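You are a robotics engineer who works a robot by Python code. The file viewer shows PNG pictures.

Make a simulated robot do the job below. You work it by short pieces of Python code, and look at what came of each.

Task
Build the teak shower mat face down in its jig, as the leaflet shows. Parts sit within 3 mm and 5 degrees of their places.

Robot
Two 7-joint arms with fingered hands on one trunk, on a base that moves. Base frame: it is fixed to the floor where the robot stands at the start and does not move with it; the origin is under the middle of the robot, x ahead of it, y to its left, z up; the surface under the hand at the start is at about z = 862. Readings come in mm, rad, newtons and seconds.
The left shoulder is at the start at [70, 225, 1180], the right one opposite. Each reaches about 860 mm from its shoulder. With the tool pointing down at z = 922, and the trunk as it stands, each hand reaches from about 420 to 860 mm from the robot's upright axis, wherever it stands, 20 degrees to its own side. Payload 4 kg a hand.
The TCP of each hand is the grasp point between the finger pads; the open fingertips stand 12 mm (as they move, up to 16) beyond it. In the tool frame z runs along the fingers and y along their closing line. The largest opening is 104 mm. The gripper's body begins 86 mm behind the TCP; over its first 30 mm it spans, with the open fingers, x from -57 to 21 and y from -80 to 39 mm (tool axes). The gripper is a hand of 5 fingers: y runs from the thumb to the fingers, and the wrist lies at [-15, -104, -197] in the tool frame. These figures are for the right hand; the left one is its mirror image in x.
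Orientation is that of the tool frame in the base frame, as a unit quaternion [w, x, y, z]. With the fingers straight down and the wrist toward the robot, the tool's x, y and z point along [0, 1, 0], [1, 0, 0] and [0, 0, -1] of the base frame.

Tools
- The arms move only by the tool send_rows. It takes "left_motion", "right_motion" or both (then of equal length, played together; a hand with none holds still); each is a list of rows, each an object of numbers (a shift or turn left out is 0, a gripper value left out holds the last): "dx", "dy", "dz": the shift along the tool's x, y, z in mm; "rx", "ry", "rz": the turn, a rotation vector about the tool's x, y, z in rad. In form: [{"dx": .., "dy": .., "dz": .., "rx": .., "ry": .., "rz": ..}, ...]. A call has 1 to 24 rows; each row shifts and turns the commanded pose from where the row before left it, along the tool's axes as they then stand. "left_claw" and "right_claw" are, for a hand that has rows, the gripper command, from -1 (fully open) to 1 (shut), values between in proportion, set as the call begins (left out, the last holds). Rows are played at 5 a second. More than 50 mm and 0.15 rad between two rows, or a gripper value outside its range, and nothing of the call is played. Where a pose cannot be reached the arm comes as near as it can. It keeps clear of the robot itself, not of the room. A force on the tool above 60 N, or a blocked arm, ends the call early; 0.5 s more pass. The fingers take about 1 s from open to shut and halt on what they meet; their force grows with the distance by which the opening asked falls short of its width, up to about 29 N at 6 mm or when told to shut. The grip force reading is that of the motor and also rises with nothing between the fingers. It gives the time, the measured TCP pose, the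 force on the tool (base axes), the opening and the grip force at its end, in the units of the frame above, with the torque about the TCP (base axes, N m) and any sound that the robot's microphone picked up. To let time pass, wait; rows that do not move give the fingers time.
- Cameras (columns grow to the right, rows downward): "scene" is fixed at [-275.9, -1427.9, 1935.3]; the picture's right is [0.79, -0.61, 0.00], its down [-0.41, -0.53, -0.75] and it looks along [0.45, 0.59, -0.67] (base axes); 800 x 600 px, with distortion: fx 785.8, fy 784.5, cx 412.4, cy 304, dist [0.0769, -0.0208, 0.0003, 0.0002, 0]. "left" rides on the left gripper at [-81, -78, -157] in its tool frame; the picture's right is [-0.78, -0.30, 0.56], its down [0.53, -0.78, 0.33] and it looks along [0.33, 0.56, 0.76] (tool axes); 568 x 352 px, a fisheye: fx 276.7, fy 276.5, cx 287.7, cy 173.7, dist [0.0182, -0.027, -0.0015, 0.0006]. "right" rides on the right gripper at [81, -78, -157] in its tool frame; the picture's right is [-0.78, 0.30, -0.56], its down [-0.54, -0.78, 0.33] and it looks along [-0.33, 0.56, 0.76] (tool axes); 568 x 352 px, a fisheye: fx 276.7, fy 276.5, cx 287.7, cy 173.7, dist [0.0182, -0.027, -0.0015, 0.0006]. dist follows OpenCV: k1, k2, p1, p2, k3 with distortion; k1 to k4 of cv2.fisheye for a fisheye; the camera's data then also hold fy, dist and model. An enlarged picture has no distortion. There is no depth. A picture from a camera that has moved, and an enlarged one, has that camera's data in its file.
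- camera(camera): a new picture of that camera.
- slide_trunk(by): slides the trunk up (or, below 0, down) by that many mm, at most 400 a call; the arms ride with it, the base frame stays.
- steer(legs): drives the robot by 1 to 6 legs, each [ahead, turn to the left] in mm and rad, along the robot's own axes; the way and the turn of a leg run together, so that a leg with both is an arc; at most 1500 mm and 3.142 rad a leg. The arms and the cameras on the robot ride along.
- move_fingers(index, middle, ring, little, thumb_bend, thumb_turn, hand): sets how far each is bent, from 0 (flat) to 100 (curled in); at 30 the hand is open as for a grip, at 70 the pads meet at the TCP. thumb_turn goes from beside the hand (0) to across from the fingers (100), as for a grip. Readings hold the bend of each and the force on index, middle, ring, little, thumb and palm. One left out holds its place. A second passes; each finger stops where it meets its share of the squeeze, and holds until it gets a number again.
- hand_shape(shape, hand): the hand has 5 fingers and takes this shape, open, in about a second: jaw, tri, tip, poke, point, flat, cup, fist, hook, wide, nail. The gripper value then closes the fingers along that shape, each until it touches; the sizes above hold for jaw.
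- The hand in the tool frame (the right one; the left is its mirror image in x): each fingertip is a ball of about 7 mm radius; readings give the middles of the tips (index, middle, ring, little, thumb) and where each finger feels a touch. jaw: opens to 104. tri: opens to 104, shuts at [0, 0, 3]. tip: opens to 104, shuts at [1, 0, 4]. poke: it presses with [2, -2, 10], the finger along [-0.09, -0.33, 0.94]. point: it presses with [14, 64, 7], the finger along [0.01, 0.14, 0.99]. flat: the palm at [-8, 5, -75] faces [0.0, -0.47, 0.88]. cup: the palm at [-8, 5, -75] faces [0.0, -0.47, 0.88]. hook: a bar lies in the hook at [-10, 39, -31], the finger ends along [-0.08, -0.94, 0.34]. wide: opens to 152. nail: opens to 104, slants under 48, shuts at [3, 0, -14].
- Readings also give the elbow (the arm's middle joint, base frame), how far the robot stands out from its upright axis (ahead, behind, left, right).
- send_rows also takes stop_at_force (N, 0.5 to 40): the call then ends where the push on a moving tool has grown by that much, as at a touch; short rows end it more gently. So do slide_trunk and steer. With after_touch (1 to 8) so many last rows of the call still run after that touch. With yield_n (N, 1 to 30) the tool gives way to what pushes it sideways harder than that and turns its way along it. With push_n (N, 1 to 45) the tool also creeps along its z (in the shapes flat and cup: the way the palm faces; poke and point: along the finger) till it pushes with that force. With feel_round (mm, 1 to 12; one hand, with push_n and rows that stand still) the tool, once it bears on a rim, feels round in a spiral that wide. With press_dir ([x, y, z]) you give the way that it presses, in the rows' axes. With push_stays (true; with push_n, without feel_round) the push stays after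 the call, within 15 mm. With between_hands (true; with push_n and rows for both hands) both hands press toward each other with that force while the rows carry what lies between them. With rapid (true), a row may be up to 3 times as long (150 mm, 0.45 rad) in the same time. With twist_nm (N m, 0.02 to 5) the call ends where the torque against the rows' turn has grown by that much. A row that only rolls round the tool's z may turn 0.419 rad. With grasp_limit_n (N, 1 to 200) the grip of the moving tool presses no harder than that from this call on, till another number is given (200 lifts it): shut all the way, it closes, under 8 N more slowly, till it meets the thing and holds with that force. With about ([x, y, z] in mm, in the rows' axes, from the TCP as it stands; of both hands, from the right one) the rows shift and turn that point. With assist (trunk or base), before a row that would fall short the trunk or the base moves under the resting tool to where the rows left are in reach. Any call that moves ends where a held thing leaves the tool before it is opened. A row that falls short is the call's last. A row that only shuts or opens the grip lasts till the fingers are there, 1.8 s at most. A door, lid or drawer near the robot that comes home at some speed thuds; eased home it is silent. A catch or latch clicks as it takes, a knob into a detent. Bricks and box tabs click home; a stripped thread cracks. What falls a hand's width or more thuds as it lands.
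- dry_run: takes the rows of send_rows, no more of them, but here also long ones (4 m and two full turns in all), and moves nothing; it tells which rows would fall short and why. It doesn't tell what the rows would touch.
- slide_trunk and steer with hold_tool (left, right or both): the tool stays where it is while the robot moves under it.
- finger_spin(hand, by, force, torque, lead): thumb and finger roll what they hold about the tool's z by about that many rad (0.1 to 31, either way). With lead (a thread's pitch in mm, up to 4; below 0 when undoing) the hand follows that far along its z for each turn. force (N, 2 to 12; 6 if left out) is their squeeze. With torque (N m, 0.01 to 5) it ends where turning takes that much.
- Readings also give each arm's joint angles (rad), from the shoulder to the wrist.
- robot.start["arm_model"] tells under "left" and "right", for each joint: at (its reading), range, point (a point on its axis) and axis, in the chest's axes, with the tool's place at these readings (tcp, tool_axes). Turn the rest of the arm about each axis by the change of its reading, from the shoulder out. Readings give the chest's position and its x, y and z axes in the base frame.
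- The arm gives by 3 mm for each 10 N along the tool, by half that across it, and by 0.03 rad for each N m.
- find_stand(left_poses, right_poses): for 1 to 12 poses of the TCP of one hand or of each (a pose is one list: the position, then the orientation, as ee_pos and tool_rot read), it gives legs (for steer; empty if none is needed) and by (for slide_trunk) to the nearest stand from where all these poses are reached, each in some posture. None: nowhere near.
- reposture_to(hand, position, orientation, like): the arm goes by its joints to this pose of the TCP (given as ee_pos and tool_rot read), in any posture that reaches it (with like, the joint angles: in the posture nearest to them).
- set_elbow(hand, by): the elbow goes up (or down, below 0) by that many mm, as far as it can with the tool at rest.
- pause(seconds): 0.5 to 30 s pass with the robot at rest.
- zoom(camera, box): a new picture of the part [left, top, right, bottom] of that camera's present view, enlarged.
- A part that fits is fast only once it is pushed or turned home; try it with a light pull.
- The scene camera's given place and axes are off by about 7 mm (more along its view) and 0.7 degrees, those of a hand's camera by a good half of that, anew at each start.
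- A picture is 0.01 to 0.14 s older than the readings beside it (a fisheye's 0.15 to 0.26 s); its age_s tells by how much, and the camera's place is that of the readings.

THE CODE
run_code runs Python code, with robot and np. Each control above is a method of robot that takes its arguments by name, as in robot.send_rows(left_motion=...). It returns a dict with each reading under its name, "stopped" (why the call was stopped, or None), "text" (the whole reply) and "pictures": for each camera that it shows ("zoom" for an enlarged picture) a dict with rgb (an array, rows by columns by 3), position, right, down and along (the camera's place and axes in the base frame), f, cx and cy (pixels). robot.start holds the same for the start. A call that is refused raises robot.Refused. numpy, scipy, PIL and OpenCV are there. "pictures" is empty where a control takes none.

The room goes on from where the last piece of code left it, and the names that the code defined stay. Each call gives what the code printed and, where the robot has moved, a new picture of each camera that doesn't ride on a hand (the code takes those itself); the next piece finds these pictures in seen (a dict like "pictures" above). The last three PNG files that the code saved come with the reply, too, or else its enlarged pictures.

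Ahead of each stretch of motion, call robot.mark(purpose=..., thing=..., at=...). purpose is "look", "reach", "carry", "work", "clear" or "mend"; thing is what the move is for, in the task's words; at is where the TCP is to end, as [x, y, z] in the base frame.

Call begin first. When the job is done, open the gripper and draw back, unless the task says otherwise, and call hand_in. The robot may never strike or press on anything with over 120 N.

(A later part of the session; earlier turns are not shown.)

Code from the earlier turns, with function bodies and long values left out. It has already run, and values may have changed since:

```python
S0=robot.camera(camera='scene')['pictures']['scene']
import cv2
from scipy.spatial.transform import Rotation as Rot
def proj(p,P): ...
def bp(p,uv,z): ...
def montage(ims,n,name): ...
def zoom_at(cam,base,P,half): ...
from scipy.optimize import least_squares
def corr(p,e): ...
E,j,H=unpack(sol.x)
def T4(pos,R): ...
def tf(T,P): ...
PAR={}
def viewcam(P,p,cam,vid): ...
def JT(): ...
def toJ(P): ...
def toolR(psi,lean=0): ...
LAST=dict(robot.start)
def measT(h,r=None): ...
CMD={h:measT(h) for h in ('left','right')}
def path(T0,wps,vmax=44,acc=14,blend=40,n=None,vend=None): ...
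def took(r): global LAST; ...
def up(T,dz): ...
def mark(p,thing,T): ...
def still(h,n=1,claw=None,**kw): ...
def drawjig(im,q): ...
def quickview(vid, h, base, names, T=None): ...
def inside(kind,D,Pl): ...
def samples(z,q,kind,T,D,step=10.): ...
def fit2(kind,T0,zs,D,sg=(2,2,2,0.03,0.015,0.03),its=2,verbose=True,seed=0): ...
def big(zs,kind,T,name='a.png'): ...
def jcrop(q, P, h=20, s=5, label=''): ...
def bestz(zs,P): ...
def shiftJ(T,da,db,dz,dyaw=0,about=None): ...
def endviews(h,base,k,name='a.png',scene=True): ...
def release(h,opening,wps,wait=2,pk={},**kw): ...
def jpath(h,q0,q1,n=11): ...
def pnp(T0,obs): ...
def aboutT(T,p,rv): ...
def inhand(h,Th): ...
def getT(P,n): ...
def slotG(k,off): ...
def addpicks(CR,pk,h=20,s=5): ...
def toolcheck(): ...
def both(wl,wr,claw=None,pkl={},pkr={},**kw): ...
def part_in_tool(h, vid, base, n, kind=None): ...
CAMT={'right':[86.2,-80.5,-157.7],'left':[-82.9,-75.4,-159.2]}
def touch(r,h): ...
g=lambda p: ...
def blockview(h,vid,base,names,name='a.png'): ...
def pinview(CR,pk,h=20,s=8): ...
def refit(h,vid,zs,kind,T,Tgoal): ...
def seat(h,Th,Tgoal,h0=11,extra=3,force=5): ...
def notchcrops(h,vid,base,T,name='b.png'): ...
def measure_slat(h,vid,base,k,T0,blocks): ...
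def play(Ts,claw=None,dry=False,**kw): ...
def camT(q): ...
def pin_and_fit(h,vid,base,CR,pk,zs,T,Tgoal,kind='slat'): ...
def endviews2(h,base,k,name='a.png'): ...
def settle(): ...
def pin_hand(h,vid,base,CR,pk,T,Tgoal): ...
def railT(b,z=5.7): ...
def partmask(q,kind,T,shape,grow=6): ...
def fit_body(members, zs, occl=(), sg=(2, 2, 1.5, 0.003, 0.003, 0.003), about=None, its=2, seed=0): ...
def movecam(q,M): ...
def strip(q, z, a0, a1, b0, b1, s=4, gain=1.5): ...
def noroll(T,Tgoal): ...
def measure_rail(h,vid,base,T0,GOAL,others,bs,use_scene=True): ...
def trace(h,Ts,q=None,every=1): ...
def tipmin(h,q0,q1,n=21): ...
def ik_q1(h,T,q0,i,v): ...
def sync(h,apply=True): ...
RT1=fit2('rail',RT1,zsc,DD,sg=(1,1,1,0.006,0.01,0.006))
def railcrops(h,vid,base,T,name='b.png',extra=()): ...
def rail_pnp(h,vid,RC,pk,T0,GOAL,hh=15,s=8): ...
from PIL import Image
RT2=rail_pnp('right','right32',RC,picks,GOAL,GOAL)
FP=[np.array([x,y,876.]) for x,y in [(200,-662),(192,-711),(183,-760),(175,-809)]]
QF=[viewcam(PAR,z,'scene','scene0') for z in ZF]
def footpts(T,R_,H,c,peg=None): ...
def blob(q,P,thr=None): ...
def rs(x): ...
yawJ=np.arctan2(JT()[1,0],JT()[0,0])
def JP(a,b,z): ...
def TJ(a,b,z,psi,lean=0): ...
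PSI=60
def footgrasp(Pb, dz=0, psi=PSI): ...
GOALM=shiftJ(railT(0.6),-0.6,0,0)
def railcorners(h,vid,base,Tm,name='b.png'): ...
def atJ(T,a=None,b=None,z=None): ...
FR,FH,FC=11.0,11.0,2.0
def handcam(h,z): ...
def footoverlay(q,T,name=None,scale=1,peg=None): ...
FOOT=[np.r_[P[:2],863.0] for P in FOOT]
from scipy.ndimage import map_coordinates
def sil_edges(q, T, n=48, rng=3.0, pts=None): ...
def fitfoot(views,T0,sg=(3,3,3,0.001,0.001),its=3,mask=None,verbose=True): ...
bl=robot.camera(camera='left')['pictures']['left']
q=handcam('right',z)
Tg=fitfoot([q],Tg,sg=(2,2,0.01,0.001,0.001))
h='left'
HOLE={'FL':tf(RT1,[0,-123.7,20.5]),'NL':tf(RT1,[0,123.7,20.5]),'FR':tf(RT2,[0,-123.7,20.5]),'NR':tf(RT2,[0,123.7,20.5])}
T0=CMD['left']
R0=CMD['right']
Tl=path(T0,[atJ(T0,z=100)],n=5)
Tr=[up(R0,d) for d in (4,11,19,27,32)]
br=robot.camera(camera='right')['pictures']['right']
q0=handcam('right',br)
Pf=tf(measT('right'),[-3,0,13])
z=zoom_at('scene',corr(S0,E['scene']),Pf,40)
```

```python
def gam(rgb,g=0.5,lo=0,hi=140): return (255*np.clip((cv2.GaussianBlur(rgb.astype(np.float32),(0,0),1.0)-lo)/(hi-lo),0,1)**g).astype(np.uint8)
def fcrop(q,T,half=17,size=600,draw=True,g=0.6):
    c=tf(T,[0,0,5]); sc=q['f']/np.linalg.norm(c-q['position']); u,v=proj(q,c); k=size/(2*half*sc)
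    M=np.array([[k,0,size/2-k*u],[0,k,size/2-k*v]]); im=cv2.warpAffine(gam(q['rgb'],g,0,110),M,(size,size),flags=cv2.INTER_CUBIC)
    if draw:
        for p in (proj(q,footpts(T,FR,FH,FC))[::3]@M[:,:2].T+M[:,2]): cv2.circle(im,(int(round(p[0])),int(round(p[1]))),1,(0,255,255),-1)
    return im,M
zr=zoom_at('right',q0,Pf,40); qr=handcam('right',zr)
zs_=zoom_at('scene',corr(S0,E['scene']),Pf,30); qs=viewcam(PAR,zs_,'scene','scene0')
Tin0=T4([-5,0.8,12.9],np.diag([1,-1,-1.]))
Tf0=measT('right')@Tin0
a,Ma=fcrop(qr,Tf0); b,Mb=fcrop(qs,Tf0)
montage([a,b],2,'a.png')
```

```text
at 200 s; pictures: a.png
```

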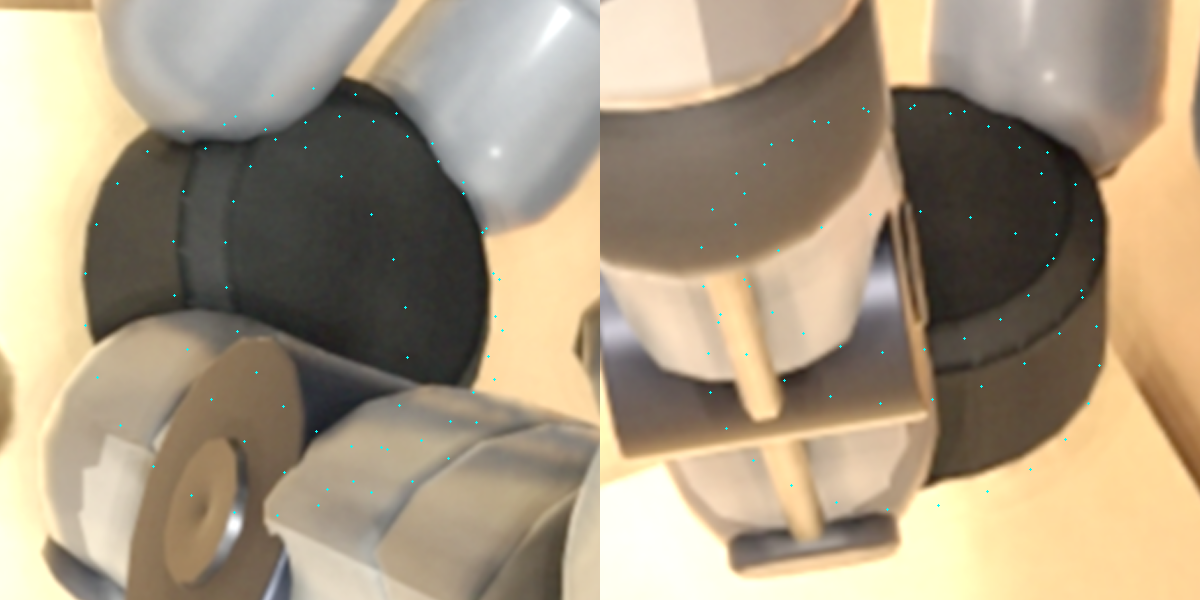

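```python
def circ(k,n=180):
    a=np.linspace(0,2*np.pi,n); r,z=[(FR,0),(FR,FH-FC),(FR-FC,FH)][k]; return np.c_[r*np.cos(a),r*np.sin(a),z+0*a]
def polyd(uv,p):
    a,b=uv[:-1],uv[1:]; d=b-a; t=np.clip(((p-a)*d).sum(1)/((d*d).sum(1)+1e-9),0,1); e=p-(a+t[:,None]*d); k=(e*e).sum(1).argmin()
    c=uv.mean(0); return np.linalg.norm(e[k])*np.sign(e[k]@(a[k]-c))
def fitpicks(T0,views,sg=(2,2,1.0,0.1,0.1),vs=1.5):
    sg=np.array(sg,float); mk=lambda x:T0@T4(x[:3],Rot.from_rotvec([x[3],x[4],0]).as_matrix())
    def rs(x):
        r=[]
        for j,(q,M,pk) in enumerate(views):
            T=mk(x).copy()
            if j: T[:3,3]+=x[2+3*j:5+3*j]
            sc=M[0,0]*q['f']/np.linalg.norm(T0[:3,3]-q['position']); C_=[proj(q,tf(T,circ(k)))@M[:,:2].T+M[:,2] for k in range(3)]
            for k,ps in pk.items():
                if k=='s':
                    al=np.concatenate(C_); hl=al[cv2.convexHull(al.astype(np.float32),returnPoints=False)[:,0]]; uv=np.r_[hl,hl[:1]]
                else: uv=C_[k]
                r+=[polyd(uv,np.array(p,float))/sc/0.15 for p in ps]
        return np.r_[r,x[:5]/sg,x[5:]/vs]
    s_=least_squares(rs,np.zeros(2+3*len(views)),loss='soft_l1',diff_step=None,x_scale=np.r_[sg,[1]*(3*len(views)-3)])
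    Cv=np.linalg.inv(s_.jac.T@s_.jac); print('x',np.round(s_.x,3),'sd',np.round(np.sqrt(np.diag(Cv))[:5],3),'rms %.2f'%(np.sqrt((s_.fun**2).mean())*0.15)); return mk(s_.x),s_.x
pkr={0:[(85,270),(87,230),(100,187),(120,155),(145,131),(92,335)],1:[(180,250),(183,200),(191,155),(186,300)],2:[(227,250),(232,200),(243,160),(233,305)],'s':[(345,77),(380,90),(482,235),(490,290),(487,335),(477,380)]}
pks={0:[(340,481),(385,473),(430,455),(470,425),(495,385)],1:[(340,367),(385,362),(430,346),(465,322),(490,290)],2:[(330,326),(370,318),(415,298),(450,262),(470,215),(468,180)],'s':[(508,250),(505,330),(300,88),(335,87)]}
Tf1,x=fitpicks(Tf0,[(qr,Ma,pkr),(qs,Mb,pks)])
fitpicks(Tf0,[(qr,Ma,pkr)]); fitpicks(Tf0,[(qs,Mb,pks)])
TinF=np.linalg.inv(measT('right'))@Tf1; print(TinF)
T2=Tf1.copy(); T2[:3,3]+=x[5:8]
montage([fcrop(qr,Tf1)[0],fcrop(qs,T2)[0]],2,'a.png')
```

```text
x [-0.091 -1.641 -1.84   0.034 -0.042  0.549  0.669  0.562] sd [0.422 0.458 0.771 0.009 0.007] rms 0.12
x [-0.146 -1.707 -1.935  0.031 -0.042] sd [0.462 0.521 0.841 0.022 0.009] rms 0.13
x [-0.221 -1.255  0.15   0.037 -0.045] sd [0.153 0.841 0.956 0.012 0.014] rms 0.11
[[ 0.999 -0.001 -0.042 -5.091]
 [ 0.001 -0.999  0.034  2.441]
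 [-0.042 -0.034 -0.999 14.74 ]
 [ 0.     0.     0.     1.   ]]
at 200 s; pictures: a.png
```

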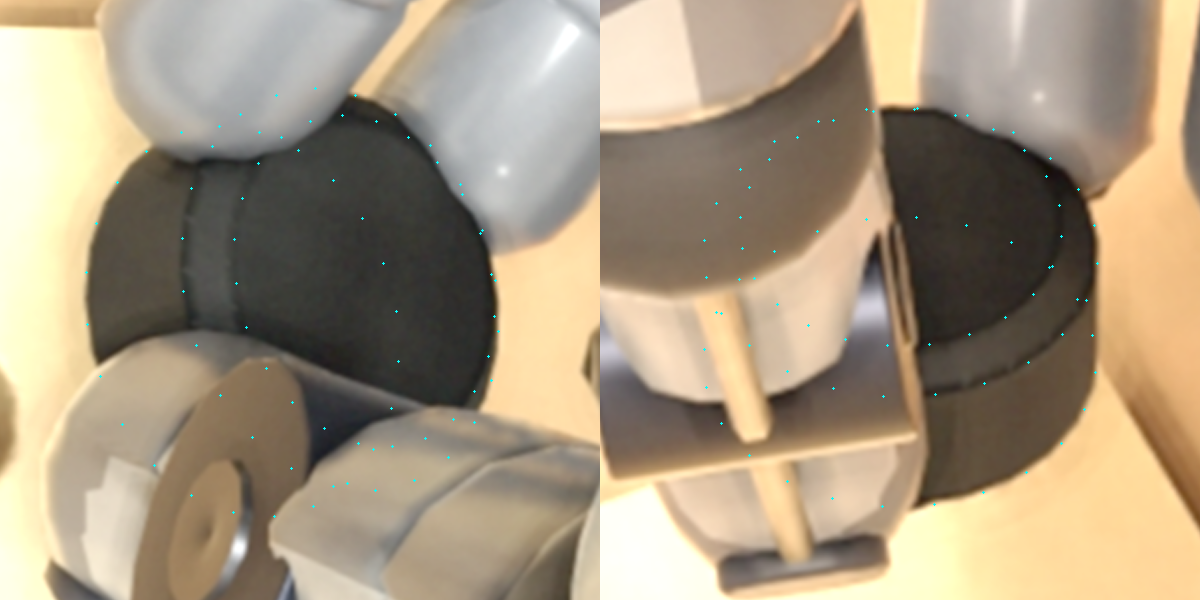

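```python
def findhole(q,P,rad=4.4,name=None,s=16,hh=10,dark=True):
    # centre of a round hole in the level plane through P, from its rim in a rectified crop
    R=JT()[:3,:3]; g=(hh-np.arange(2*hh*s)/s); B,A=np.meshgrid(g,g); W=np.asarray(P)+A[...,None]*R[:,0]+B[...,None]*R[:,1]
    uv=proj(q,W).astype(np.float32); im=cv2.remap(np.ascontiguousarray(q['rgb']),uv[...,0],uv[...,1],cv2.INTER_CUBIC)
    gr=cv2.GaussianBlur(im.astype(np.float32).sum(2),(0,0),2.0); an=np.linspace(0,2*np.pi,72,endpoint=False); cs=np.c_[np.cos(an),np.sin(an)]
    best=None
    for r_ in np.arange(rad-0.6,rad+0.61,0.1):
        cx,cy=np.meshgrid(np.arange(-4.5*s,4.5*s,1.5)+hh*s,np.arange(-4.5*s,4.5*s,1.5)+hh*s)
        f=lambda rr:map_coordinates(gr,[cy[...,None]+rr*s*cs[:,1],cx[...,None]+rr*s*cs[:,0]],order=1,mode='nearest')
        o,i=f(r_+0.2),f(r_-0.2); sc=np.clip((o-i)/(o+20),-0.1,0.3).mean(-1); k=np.unravel_index(sc.argmax(),sc.shape)
        if best is None or sc[k]>best[0]: best=(sc[k],cx[k],cy[k],r_)
    sc,cx,cy,r_=best; im=np.clip(im*1.4,0,255).astype(np.uint8)
    for c in cs[::3]: cv2.circle(im,(int(round(cx+r_*s*c[0])),int(round(cy+r_*s*c[1]))),1,(0,255,255),-1)
    Q=np.asarray(P)+(hh-cy/s)*R[:,0]+(hh-cx/s)*R[:,1]; print('hole r %.1f score %.2f shift'%(r_,sc),np.round([hh-cy/s,hh-cx/s],2))
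    return Q,im
zh=zoom_at('right',q0,FOOT[0],40); qh=handcam('right',zh)
Q,im=findhole(qh,FOOT[0],5); print(np.linalg.inv(measT('right'))@np.r_[Q,1])
ims=[im]
QF2=[viewcam(PAR,zoom_at('scene',corr(S0,E['scene']),P,50),'scene','scene0') for P in FP]
Q,im=findhole(QF2[0],FOOT[0],5); ims.append(im); montage(ims,2,'a.png')
for i in (1,2,3):
    a=fitfoot([QF[i]],T4(FOOT[i],np.eye(3)),sg=(3,3,0.01,0.001,0.001),verbose=False); b=fitfoot([QF2[i]],T4(FOOT[i],np.eye(3)),sg=(3,3,0.01,0.001,0.001),verbose=False); print(i,toJ(b[:3,3])-toJ(a[:3,3]))
def toolfor(Tin,Pb,psi=PSI):
    # tool pose that sets the held foot upright with its underside's middle at Pb
    R0=toolR(yawJ+np.radians(psi)); ax=R0@Tin[:3,2]; v=np.cross(ax,[0,0,1]); R=Rot.from_rotvec(v/np.linalg.norm(v)*np.arcsin(np.linalg.norm(v))).as_matrix()@R0
    return T4(np.asarray(Pb)-R@Tin[:3,3],R)
TinF[:3,3]=[-4.7,2.1,14.0]
TH=toolfor(TinF,HOLE['FL']+[0,0,31])
R0=CMD['right']
Tr=path(R0,[atJ(R0,z=100),up(TH,30),TH],vmax=46,blend=45); print(len(Tr))
T0=CMD['left']; Tl=path(T0,[TJ(0,420,135,0)],vmax=48); print(len(Tl))
n=max(len(Tl),len(Tr))+2
Tl=Tl+[Tl[-1]]*(n-len(Tl)); Tr=Tr+[Tr[-1]]*(n-len(Tr))
for a,b in zip(Tl,Tr): print(np.round(toJ(a[:3,3])),np.round(toJ(tf(a,CAMT['left']))),np.round(toJ(b[:3,3])))
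trace('right',Tr,every=4)
play({'left':Tl,'right':Tr},dry=True)
```

```text
hole r 4.7 score 0.29 shift [-0.75 -0.47]
[-3.217  0.813 44.507  1.   ]
hole r 4.9 score 0.30 shift [-0.09 -1.88]
1 [ 0.279 -0.712 -0.   ]
2 [ 0.325 -0.44   0.   ]
3 [ 0.129 -0.306  0.   ]
17
14
[  1.   4. 100.] [ 79. -80. 260.] [-141. -302.   53.]
[  1.  21. 102.] [ 73. -67. 261.] [-141. -302.   73.]
[  1.  50. 104.] [ 64. -45. 264.] [-136. -293.   96.]
[  1.  90. 108.] [ 49. -14. 267.] [-116. -258.  100.]
[  1. 129. 111.] [ 34.  20. 270.] [ -94. -220.  100.]
[  1. 169. 114.] [ 18.  56. 274.] [ -72. -182.  100.]
[  0. 209. 118.] [  1.  95. 277.] [ -51. -143.  101.]
[  0. 249. 121.] [-15. 136. 280.] [ -29. -105.  101.]
[  0. 288. 124.] [-31. 179. 283.] [ -7. -67. 101.]
[  0. 328. 127.] [-47. 224. 287.] [ 15. -29. 101.]
[  0. 368. 131.] [-61. 272. 290.] [ 37.   9. 101.]
[  0. 397. 133.] [-71. 308. 292.] [ 59.  48. 101.]
[  0. 414. 135.] [-77. 330. 294.] [ 80.  86. 101.]
[  0. 420. 135.] [-78. 337. 294.] [102. 124. 102.]
[  0. 420. 135.] [-78. 337. 294.] [116. 148.  96.]
[  0. 420. 135.] [-78. 337. 294.] [117. 150.  78.]
[  0. 420. 135.] [-78. 337. 294.] [117. 150.  72.]
[  0. 420. 135.] [-78. 337. 294.] [117. 150.  72.]
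[  0. 420. 135.] [-78. 337. 294.] [117. 150.  72.]
[-0.55  0.79  0.52  2.05  1.47 -1.38 -1.05] 0.0 [-489. -385.  217.]
[-0.26  0.87  0.25  2.2   1.37 -1.38 -0.69] 0.0 [-423. -400.  211.]
[ 0.3   0.54 -0.33  2.1   0.96 -1.49 -0.39] 0.0 [-284. -312.  151.]
[ 0.6   0.16 -0.6   1.7   0.69 -1.43 -0.31] 0.0 [-185. -188.  158.]
[ 0.68 -0.   -0.67  1.4   0.62 -1.28 -0.35] 0.0 [-164. -135.  173.]
[ 0.68 -0.   -0.67  1.4   0.62 -1.28 -0.35] 0.0 [-164. -135.  173.]
every row is in reach
left fingertips at the last pose, as now bent (base frame): [[457.0, 18.0, 994.0], [457.0, 34.0, 995.0], [463.0, 53.0, 997.0], [468.0, 67.0, 1009.0], [455.0, 25.0, 996.0]]
right fingertips at the last pose, as now bent (base frame): [[526.0, -245.0, 931.0], [544.0, -253.0, 931.0], [551.0, -269.0, 936.0], [563.0, -277.0, 948.0], [517.0, -267.0, 932.0]]
at 200 s; pictures: scene, a.png
```

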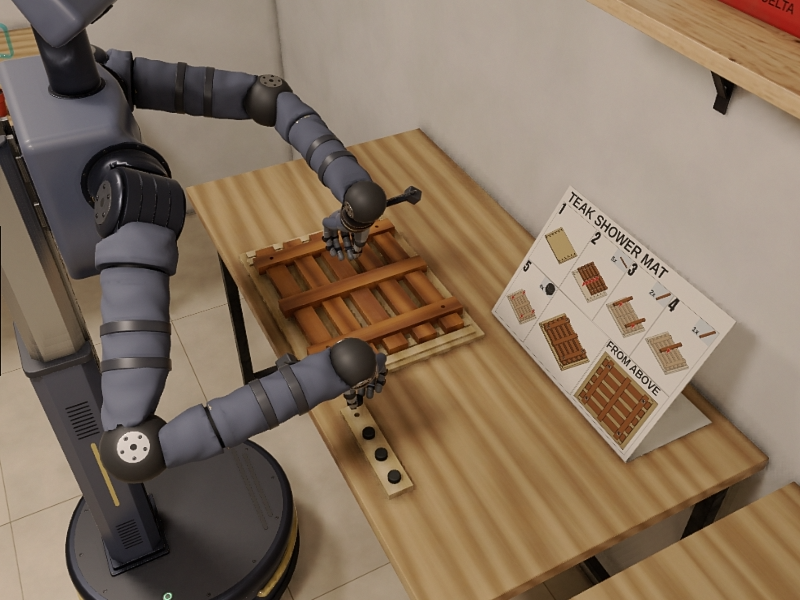

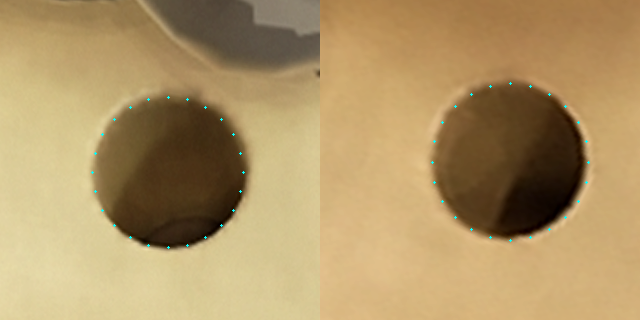

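```python
mark('carry','foot',toolfor(TinF,HOLE['FL']))
r=play({'left':Tl,'right':Tr},{'left':1-70/52})
def footview(key,Tin,name='a.png'):
    br=robot.camera(camera='right')['pictures']['right']; q0=handcam('right',br); Tm=measT('right'); Tf0=Tm@Tin
    z=zoom_at('right',q0,(Tf0[:3,3]+HOLE[key])/2+[0,0,3],44); qr=handcam('right',z)
    Q,im=findhole(qr,HOLE[key],4.4); a,Ma=fcrop(qr,Tf0)
    zs=zoom_at('scene',corr(S0,E['scene']),(Tf0[:3,3]+HOLE[key])/2,40); qs=viewcam(PAR,zs,'scene','scene0'); b,Mb=fcrop(qs,Tf0)
    Qs,im2=findhole(qs,HOLE[key],4.4)
    montage([a,b],2,name); montage([cv2.resize(z['rgb'],(480,480)),cv2.resize(im,(480,480)),cv2.resize(im2,(480,480))],3,'b.png')
    print('hole J',toJ(Q),'scene',toJ(Qs),'foot J',toJ(Tf0[:3,3]),'axis',JT()[:3,:3].T@Tf0[:3,2])
    return dict(qr=qr,qs=qs,Ma=Ma,Mb=Mb,Q=Q,Qs=Qs,Tm=Tm,Tf0=Tf0)
V=footview('FL',TinF)
print(LAST['right_fingertips'])
```

```text
left t 202.1 pos [418.0, -197.6, 981.9] J [  0.8 193.1 120.4] off [ 0.1 -0.7  4.2] [ 0.003  0.001 -0.03 ] F [0.2, -0.7, 1.2] M [0.05, -0.05, 0.03] open 70.7 grip 0.1 ff [0.0, 0.0, 0.0, 0.0, 0.0, 0.0]
right t 202.1 pos [302.8, -533.3, 962.2] J [ -57.6 -157.   100.7] off [ 0.5 -0.4  0.2] [0.002 0.006 0.006] F [-0.1, -0.8, 0.2] M [0.04, -0.02, -0.03] open 0.1 grip 22.1 ff [0.0, 0.0, 0.0, 0.0, 0.0, 0.1]
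STOPPED: stopped in row 9 (right hand): the held thing left the tool; the commanded pose is now the measured one
  >> ["left joints allow a turn about the tool's z of: [1.745, -4.189]", "right joints allow a turn about the tool's z of: [2.094, -3.316]", 'stopped in row 9 (right hand): the held thing left the tool; the commanded pose is now the measured one']
hole r 3.8 score 0.10 shift [ 3.19 -3.47]
hole r 3.8 score 0.00 shift [4.5 4.5]
hole J [126.372 146.464  26.964] scene [127.685 154.433  26.964] foot J [ -52.361 -157.414   86.763] axis [0.043 0.004 0.999]
[[6.3, 4.7, 3.8], [-12.3, 2.9, 3.6], [-28.0, 3.5, -0.1], [-42.7, 5.5, -11.4], [-0.6, 7.4, -2.8]]
at 202 s; pictures: scene, a.png, b.png
```

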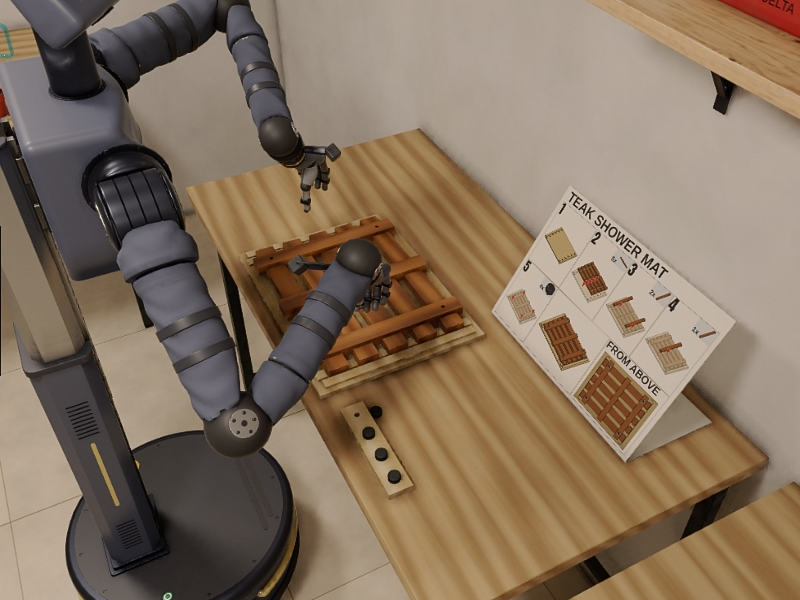

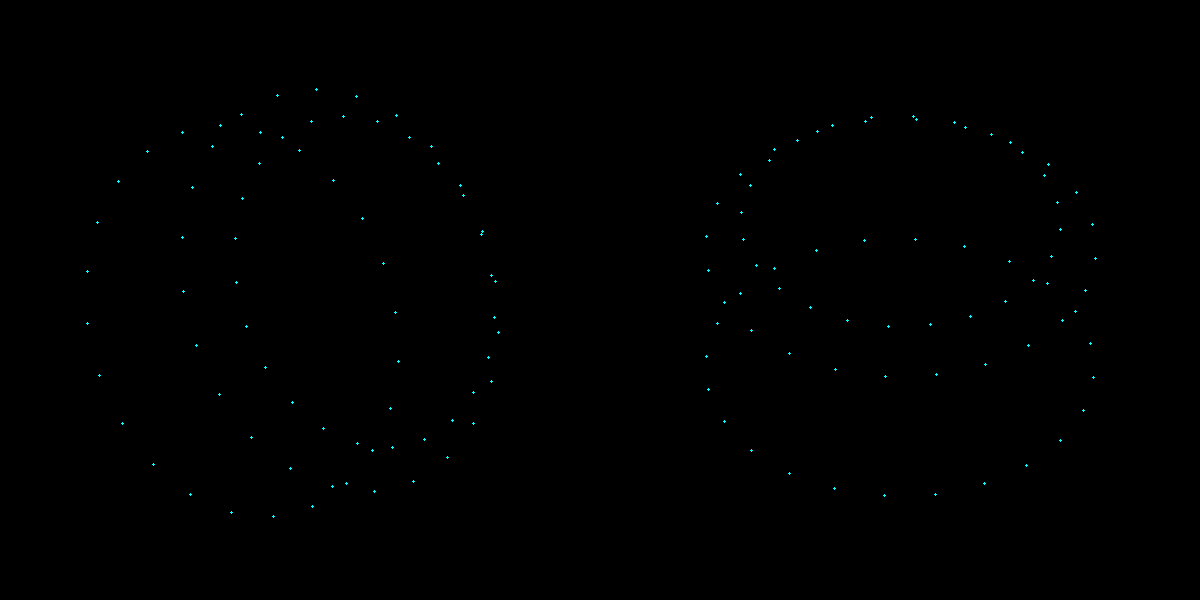

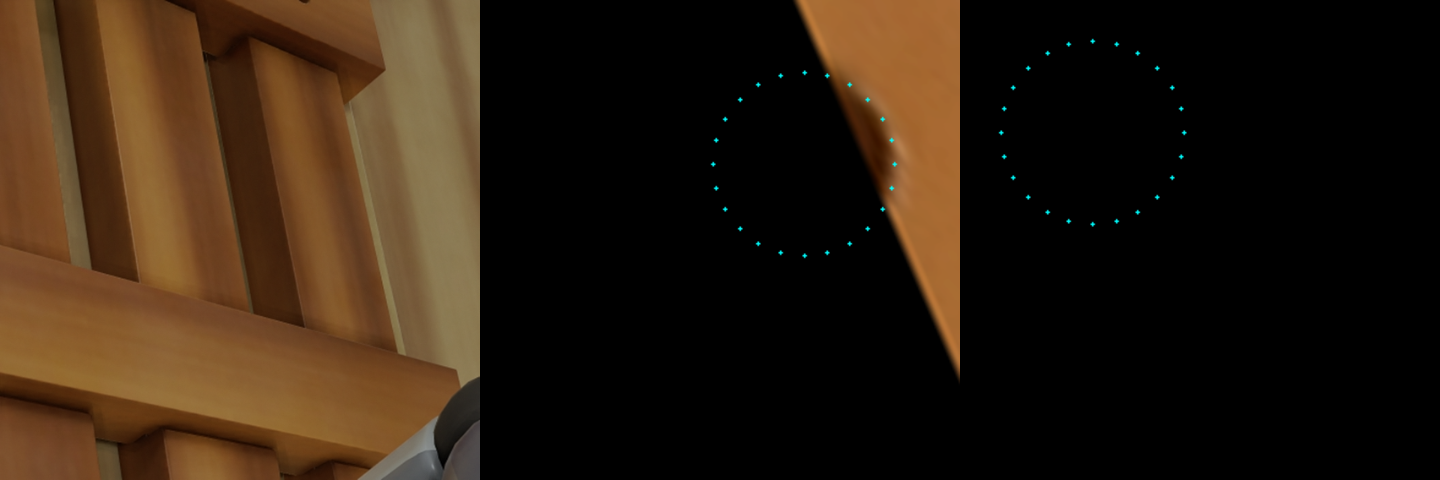

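```python
for h in ('left','right'):
    CMD[h]=measT(h); sync(h)
zs=robot.zoom(camera='scene',box=[340,385,412,439])['pictures']['zoom']; zs['cam']='scene'; qs=viewcam(PAR,zs,'scene','scene0')
Image.fromarray(gam(zs['rgb'],0.7,0,220)).save('a.png')
br=robot.camera(camera='right')['pictures']['right']; q0=handcam('right',br)
Image.fromarray(br['rgb']).resize((1136,704)).save('b.png')
Pd=bp(corr(S0,E['scene']),[376,412],858); print(Pd,toJ(Pd),proj(q0,Pd))
print(r['text'][-400:])
```

```text
sync left [ 1.864  6.668 -2.223]
sync right [2.797 5.943 1.262]
[ 233.927 -675.931  858.   ] [-102.101 -308.989   -3.492] [212.43  394.963]
 the tool's z of: [2.094, -3.316]
trunk travel left (down, up): [-777.0, 163.0]
robot x, y, heading: [-45.9, -240.0, -0.175]
stands out: [503.0, 270.0, 403.0, 555.0]
chest position: [-48.1, -240.9, 1281.1]
chest axes: [[0.9846, -0.1749, 0.0007], [0.1749, 0.9846, 0.0067], [-0.0019, -0.0064, 1.0]]
stopped in row 9 (right hand): the held thing left the tool; the commanded pose is now the measured one
at 202 s; pictures: scene, a.png, b.png
```

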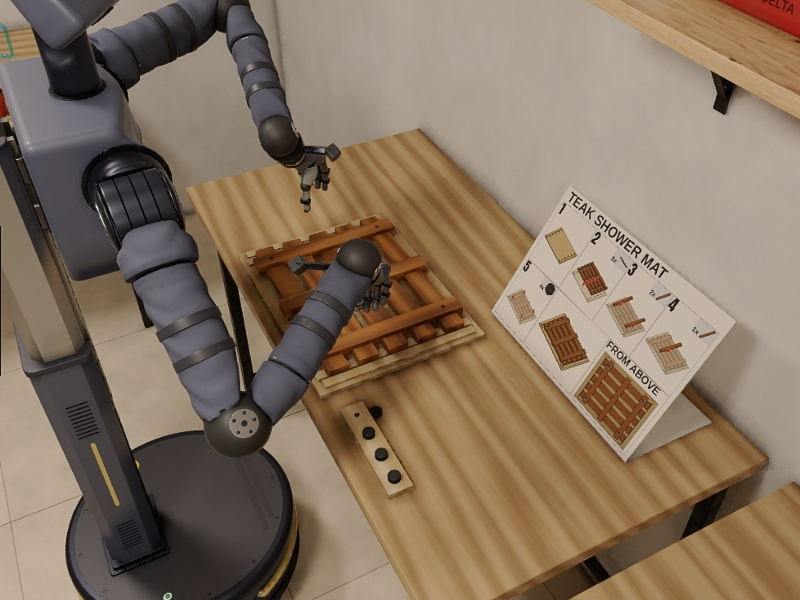

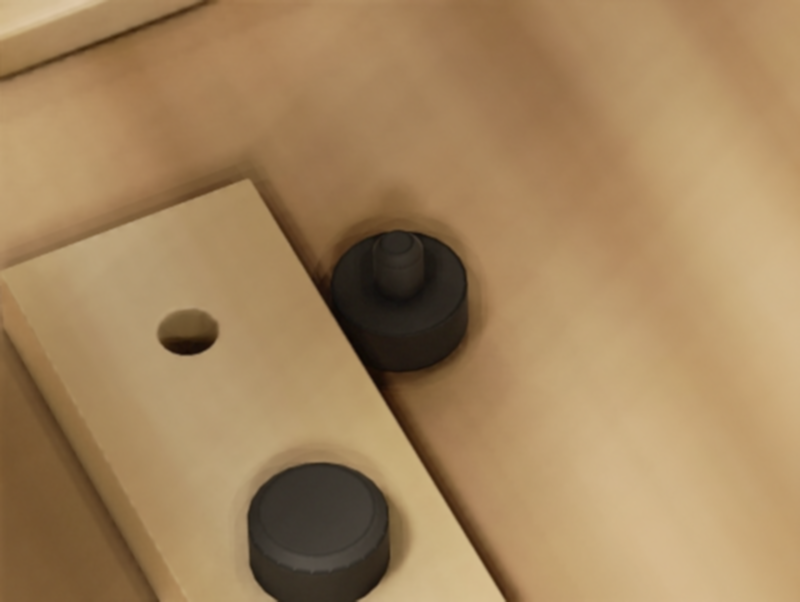

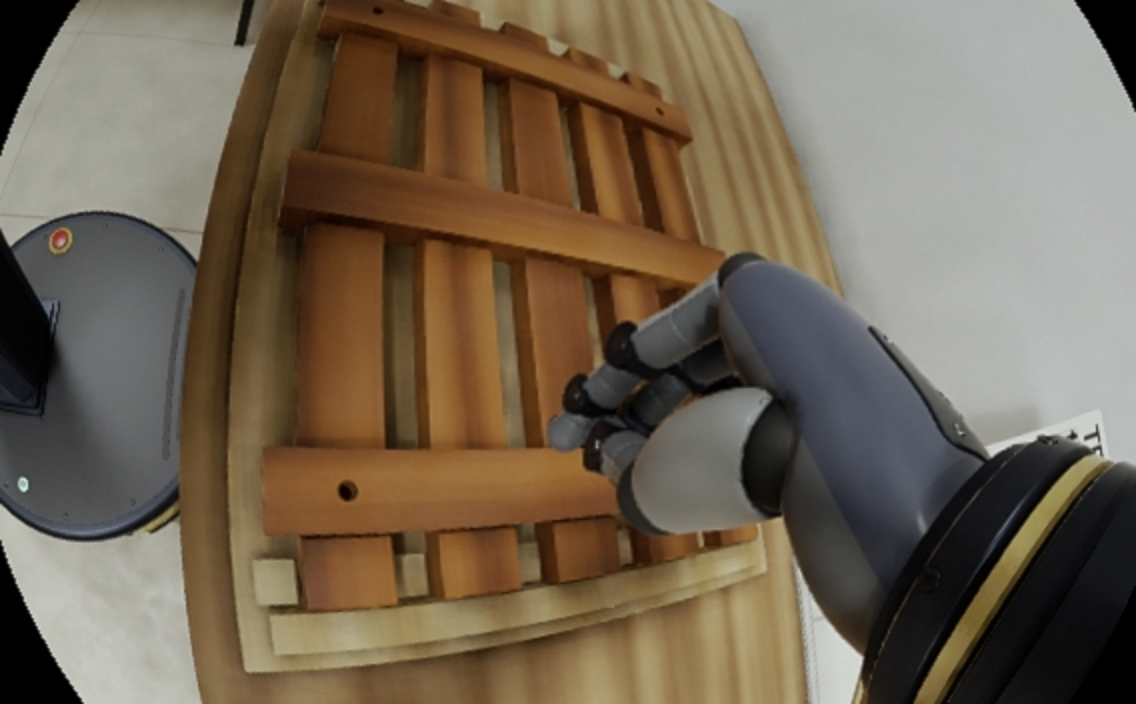

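```python
FOOT=[P+[-0.3,-0.9,0] for P in FOOT]
mark('reach','foot',footgrasp(FOOT[1]))
r=robot.hand_shape(shape='tri',hand='right'); took(r)
print(LAST['right_fingertips'],LAST['right_bend'],LAST['right_opening'])
for h in ('left','right'):
    print(h,toJ(CMD[h][:3,3]),toJ(measT(h)[:3,3]),Rot.from_matrix(measT(h)[:3,:3]@CMD[h][:3,:3].T).as_rotvec())
    CMD[h][:3,:3]=measT(h)[:3,:3]; sync(h)
HF=footgrasp(FOOT[1],33)
Tr=path(CMD['right'],[up(HF,45),HF],vmax=42,blend=45)
Tl=path(CMD['left'],[TJ(0,420,135,0)],n=len(Tr))
Tr=Tr+[Tr[-1]]; Tl=Tl+[Tl[-1]]
trace('right',Tr,every=3); trace('left',Tl,every=3)
play({'left':Tl,'right':Tr},dry=True)
```

```text
[[8.7, 53.1, 4.8], [-9.4, 52.5, 6.2], [-24.5, -8.6, -52.0], [-35.3, -8.8, -58.0], [0.4, -55.2, 3.3]] [33.0, 34.0, 93.0, 94.0, 33.0, 99.0] 97.7
left [  1.496 199.995 118.185] [  2.973 201.693 117.908] [-0.005  0.003  0.003]
sync left [ 0.071 -0.034  0.176]
right [ -55.855 -150.647  101.97 ] [ -56.815 -150.952  101.808] [-0.008  0.003 -0.002]
sync right [0.487 0.154 1.268]
[ 0.03  0.85 -0.09  2.2   1.23 -1.36 -0.49] 0.0 [-359. -390.  201.]
[-0.29  0.9   0.28  2.15  1.42 -1.37 -0.75] 0.0 [-425. -404.  221.]
[-0.51  0.84  0.65  1.99  1.57 -1.51 -1.08] 0.0 [-476. -395.  227.]
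[-0.52  0.79  0.59  1.89  1.52 -1.46 -1.2 ] 0.0 [-482. -385.  217.]
[-0.52  0.79  0.59  1.89  1.52 -1.46 -1.2 ] 0.0 [-482. -385.  217.]
[ 1.72  0.42 -2.08  2.1  -2.07  1.64 -0.6 ] 0.0 [-70. 421. 455.]
[ 1.83  0.72 -2.24  2.28 -2.31  1.43 -0.9 ] 0.0 [-123.  510.  474.]
[ 2.04  1.2  -2.47  2.31 -2.49  1.03 -1.54] 0.0 [-253.  609.  464.]
[ 2.16  1.44 -2.52  2.24 -2.36  0.86 -2.02] 0.0 [-321.  632.  435.]
[ 2.16  1.44 -2.52  2.24 -2.36  0.86 -2.02] 0.0 [-321.  632.  435.]
every row is in reach
left fingertips at the last pose, as now bent (base frame): [[494.0, 14.0, 993.0], [497.0, 30.0, 993.0], [500.0, 46.0, 997.0], [504.0, 62.0, 1010.0], [412.0, 33.0, 994.0]]
right fingertips at the last pose, as now bent (base frame): [[218.0, -665.0, 904.0], [234.0, -672.0, 904.0], [205.0, -733.0, 963.0], [212.0, -741.0, 969.0], [152.0, -758.0, 906.0]]
at 205 s; pictures: scene
```

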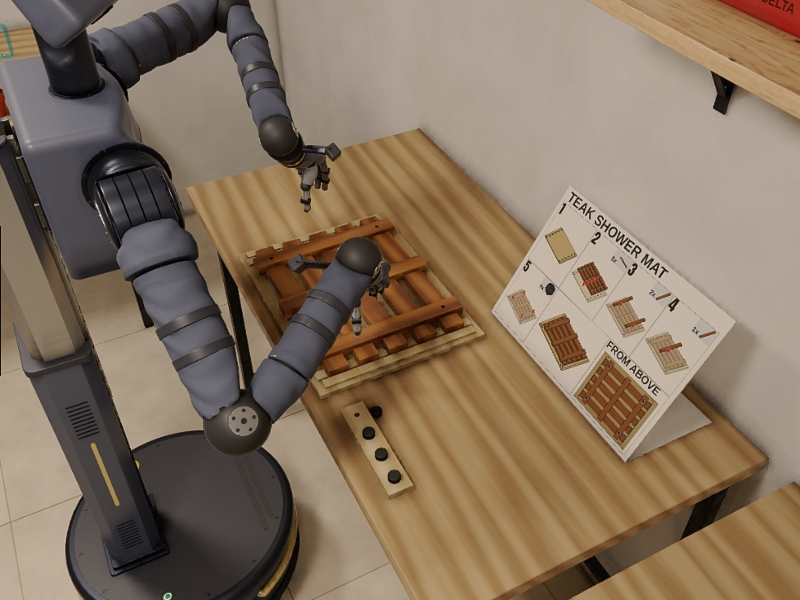

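```python
def footgrasp(Pb,dz=0,psi=PSI):
    R=toolR(yawJ+np.radians(psi)); return T4(np.asarray(Pb)+[0,0,13.0+dz],R)
HF=footgrasp(FOOT[1],33)
Tr=path(CMD['right'],[up(HF,45),HF],vmax=42,blend=45)
Tl=path(CMD['left'],[TJ(0,420,135,0)],n=len(Tr))
Tr=Tr+[Tr[-1]]; Tl=Tl+[Tl[-1]]
r=play({'left':Tl,'right':Tr},{'right':1-42/52})
def seefoot(i,name='a.png',T0=None):
    br=robot.camera(camera='right')['pictures']['right']; q0=handcam('right',br)
    z=zoom_at('right',q0,FOOT[i]+[0,0,8],50); q=handcam('right',z)
    T=fitfoot([q],T4(FOOT[i],np.eye(3)) if T0 is None else T0,sg=(3,3,0.01,0.001,0.001)); footoverlay(q,T,name)
    pin=(np.linalg.inv(measT('right'))@T)[:3,3]; print('foot in tool',pin,'tips',LAST['right_fingertips']); return T,pin
Tf,pin=seefoot(1)
```

```text
left t 209.5 pos [453.3, 26.7, 997.2] J [ -1.3 420.2 135.7] off [-1.3  0.4  0.7] [-0.003 -0.005 -0.   ] F [0.3, 0.1, -0.5] M [0.0, -0.03, 0.02] open 70.7 grip 0.1 ff [0.0, 0.0, 0.0, 0.1, 0.0, 0.0]
right t 209.5 pos [190.9, -713.0, 907.8] J [-138.4 -352.6   46.3] off [-1.2 -0.4 -1.2] [-0.001 -0.002  0.004] F [0.3, 0.1, 0.0] M [0.02, 0.02, -0.01] open 40.8 grip 0.0 ff [0.0, 0.1, 0.0, 0.0, 0.0, 0.0]
  >> ["left joints allow a turn about the tool's z of: [0.524, -5.585]", "right joints allow a turn about the tool's z of: [3.316, -2.618]"]
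foot fit [-1.888  0.379 -0.001  0.    -0.   ] median res 0.21
foot in tool [ 1.083  0.177 44.799] tips [[7.4, 27.9, 3.6], [-9.2, 27.9, 4.0], [-24.6, -7.0, -55.1], [-36.3, -7.6, -61.4], [-0.4, -28.8, 2.9]]
at 209 s; pictures: scene, a.png
```

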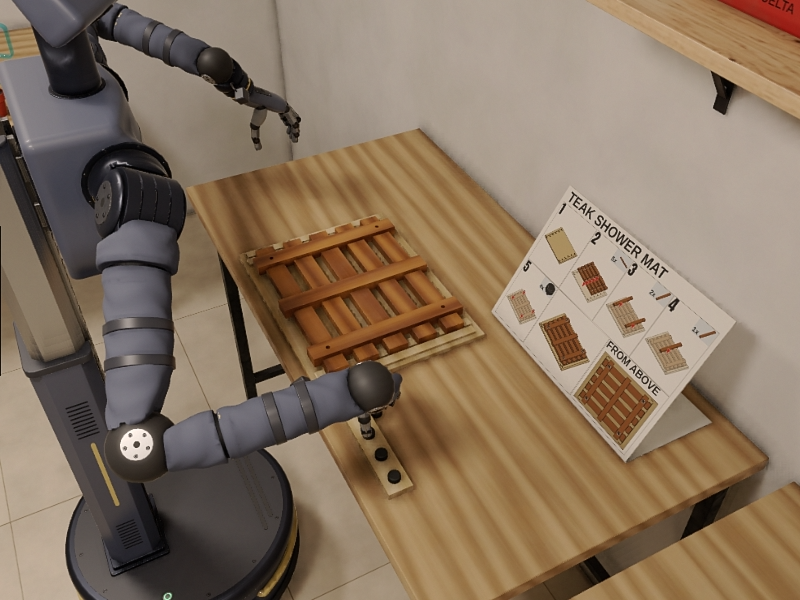

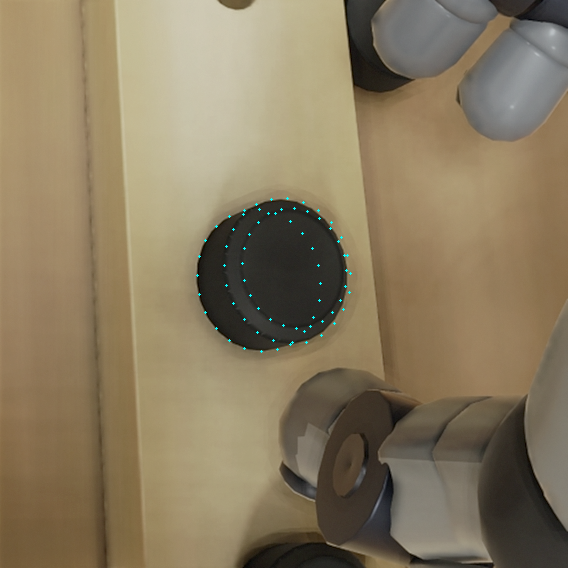

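```python
h='right'
G0=CMD[h]@T4(pin-[-0.7,0.4,12.7],np.eye(3))
r=play({h:path(CMD[h],[G0],n=5)})
Tf,pin=seefoot(1,T0=Tf)
```

```text
right t 210.7 pos [190.6, -712.7, 876.0] J [-138.8 -352.4   14.5] off [-0.  -1.1 -0.9] [-0.001 -0.004  0.004] F [-0.8, -0.4, 1.9] M [0.01, -0.02, -0.02] open 40.9 grip 0.1 ff [0.1, 0.6, 0.0, 0.0, 0.6, 0.0]
  >> ["right joints allow a turn about the tool's z of: [2.618, -2.443]"]
foot fit [ 0.248 -0.973 -0.001 -0.     0.   ] median res 0.23
foot in tool [-0.183 -0.449 13.001] tips [[7.4, 27.9, 3.6], [-9.2, 27.9, 4.0], [-24.6, -7.0, -55.1], [-36.3, -7.6, -61.4], [-0.4, -28.8, 2.9]]
at 211 s; pictures: scene, a.png
```

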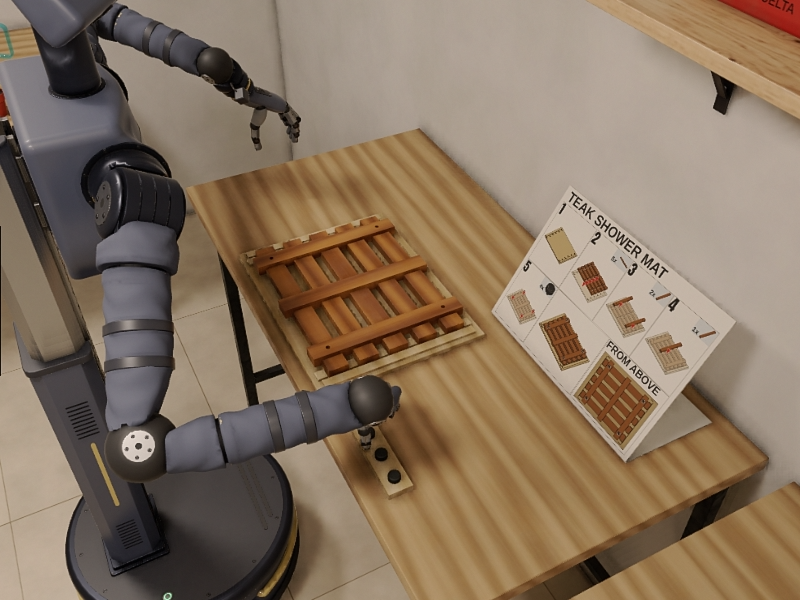

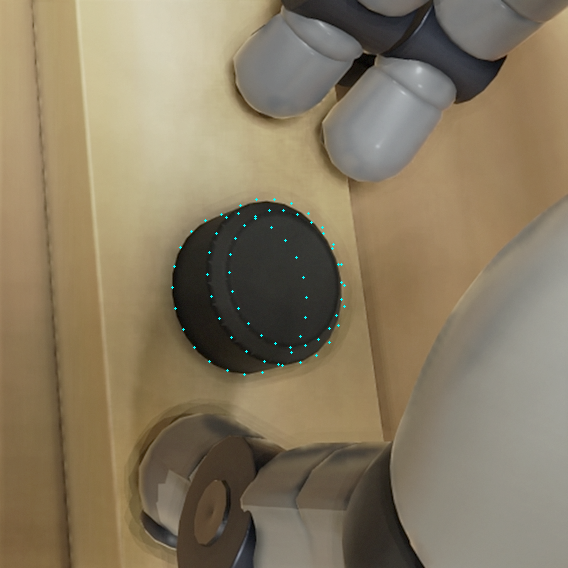

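```python
r=still(h,1,claw=1,grasp_limit_n=8)
print(LAST['right_fingertips'],LAST.get('right_touch'))
z=zoom_at('right',handcam('right',br),tf(measT(h),[0,0,8]),40) if False else None
br=robot.camera(camera='right')['pictures']['right']; q0=handcam('right',br)
z=zoom_at('right',q0,tf(measT(h),[0,0,8]),40); qr=handcam('right',z)
a,Ma=fcrop(qr,Tf); Image.fromarray(a).save('a.png')
```

```text
right t 211.4 pos [190.1, -712.7, 876.3] J [-139.3 -352.5   14.8] off [-0.5 -1.1 -0.6] [-0.001 -0.002  0.004] F [-0.2, -0.9, 3.1] M [-0.01, 0.05, -0.01] open 28.0 grip 0.1 ff [0.1, 0.1, 0.0, 0.0, 1.7, 0.1]
  >> ["right joints allow a turn about the tool's z of: [2.618, -2.443]"]
[[7.3, 22.7, 4.2], [-9.2, 18.1, 3.8], [-24.6, -7.0, -55.1], [-36.3, -7.6, -61.4], [-0.1, -21.9, 2.8]] [None, None, None, None, [3.2, -24.4, 11.5]]
at 212 s; pictures: scene, a.png
```

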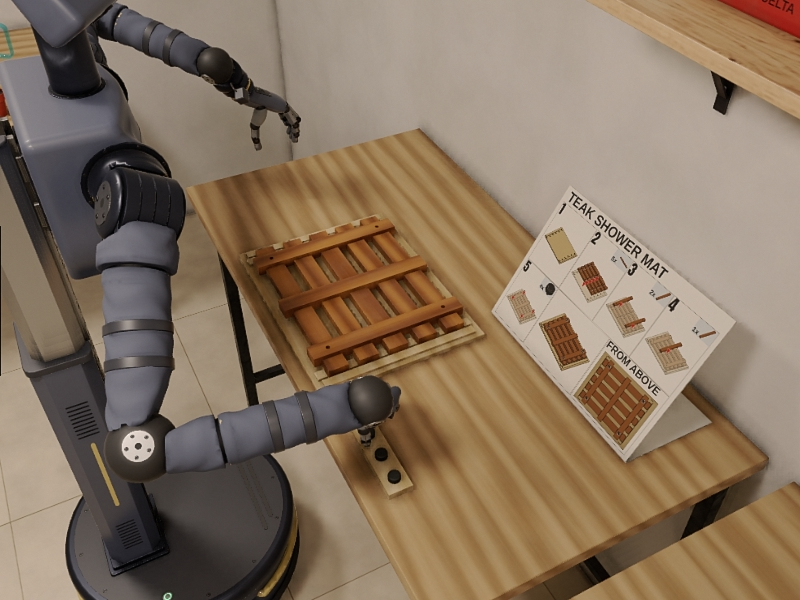

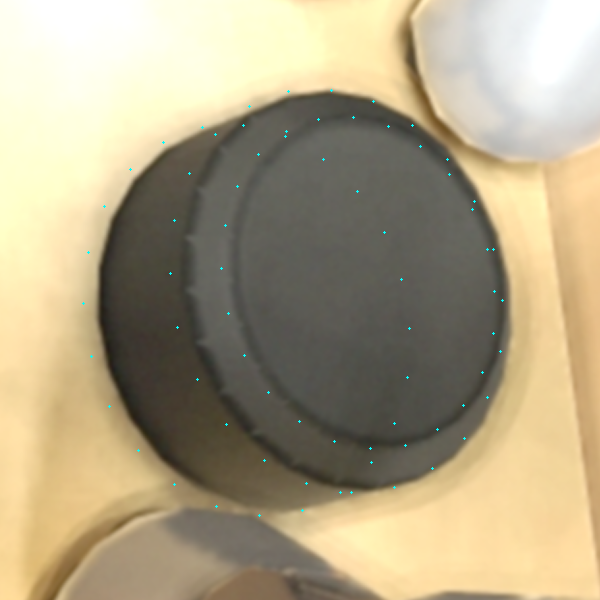

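```python
r=play({h:[up(CMD[h],0.6)]*5})
print(LAST['right_fingertips'],LAST.get('right_touch'))
z=zoom_at('right',q0,tf(measT(h),[0,0,8]),40); qr=handcam('right',z)
a,Ma=fcrop(qr,Tf); Image.fromarray(a).save('a.png')
```

```text
right t 213.2 pos [189.9, -712.7, 877.2] J [-139.5 -352.5   15.7] off [-0.7 -1.1 -0.3] [-0.001 -0.002  0.004] F [0.0, 1.0, -0.1] M [0.0, 0.02, 0.02] open 15.3 grip 6.1 ff [2.6, 3.0, 0.0, 0.0, 5.0, 0.1]
  >> ["right joints allow a turn about the tool's z of: [2.618, -2.443]"]
[[8.8, 12.3, 4.2], [-8.0, 14.2, 3.9], [-24.5, -6.8, -62.0], [-36.1, -6.2, -66.6], [0.4, -17.1, 3.9]] [[4.6, 7.6, 3.8], [-5.9, 9.3, 3.7], None, None, [0.7, -11.3, 3.4]]
at 213 s; pictures: scene, a.png
```

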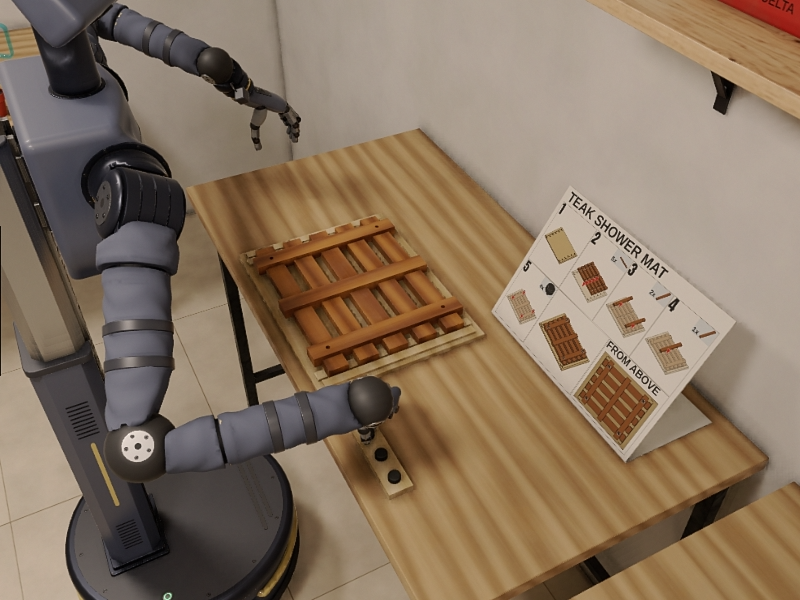

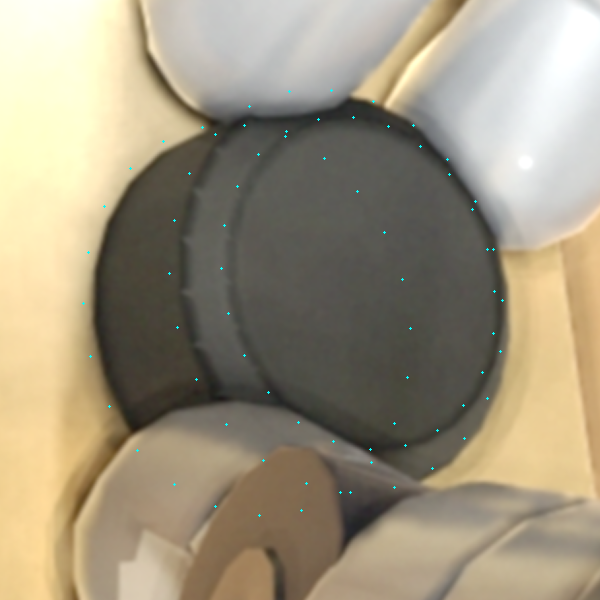

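```python
R0=CMD[h]
mark('carry','foot',T4(HOLE['FL']+[0,0,13],np.eye(3)))
r=play({h:[up(R0,d) for d in (4,11,19,27,32)]})
print(LAST['right_fingertips'],LAST.get('right_touch'))
TinF=T4([-0.5,-0.8,13.7],np.diag([1,-1,-1.]))
Tf0=measT(h)@TinF
br=robot.camera(camera='right')['pictures']['right']; q0=handcam('right',br)
zr=zoom_at('right',q0,tf(Tf0,[0,0,5]),40); qr=handcam('right',zr)
zs_=zoom_at('scene',corr(S0,E['scene']),Tf0[:3,3],30); qs=viewcam(PAR,zs_,'scene','scene0')
a,Ma=fcrop(qr,Tf0); b,Mb=fcrop(qs,Tf0)
montage([a,b],2,'a.png')
```

```text
right t 214.6 pos [190.4, -713.7, 908.9] J [-138.8 -353.4   47.4] off [-0.2 -2.1 -0.6] [-0.001 -0.002  0.004] F [0.1, 0.4, 0.5] M [-0.02, 0.0, -0.03] open 15.0 grip 6.8 ff [2.8, 2.8, 0.1, 0.0, 5.8, 0.1]
  >> ["right joints allow a turn about the tool's z of: [3.142, -2.618]"]
[[8.6, 12.4, 3.4], [-9.7, 14.0, 3.6], [-25.0, -4.6, -65.4], [-36.9, -5.1, -71.4], [0.4, -17.1, 3.9]] [[4.9, 8.2, 4.2], [-7.1, 8.8, 3.7], None, None, [-0.9, -11.4, 3.0]]
at 215 s; pictures: scene, a.png
```

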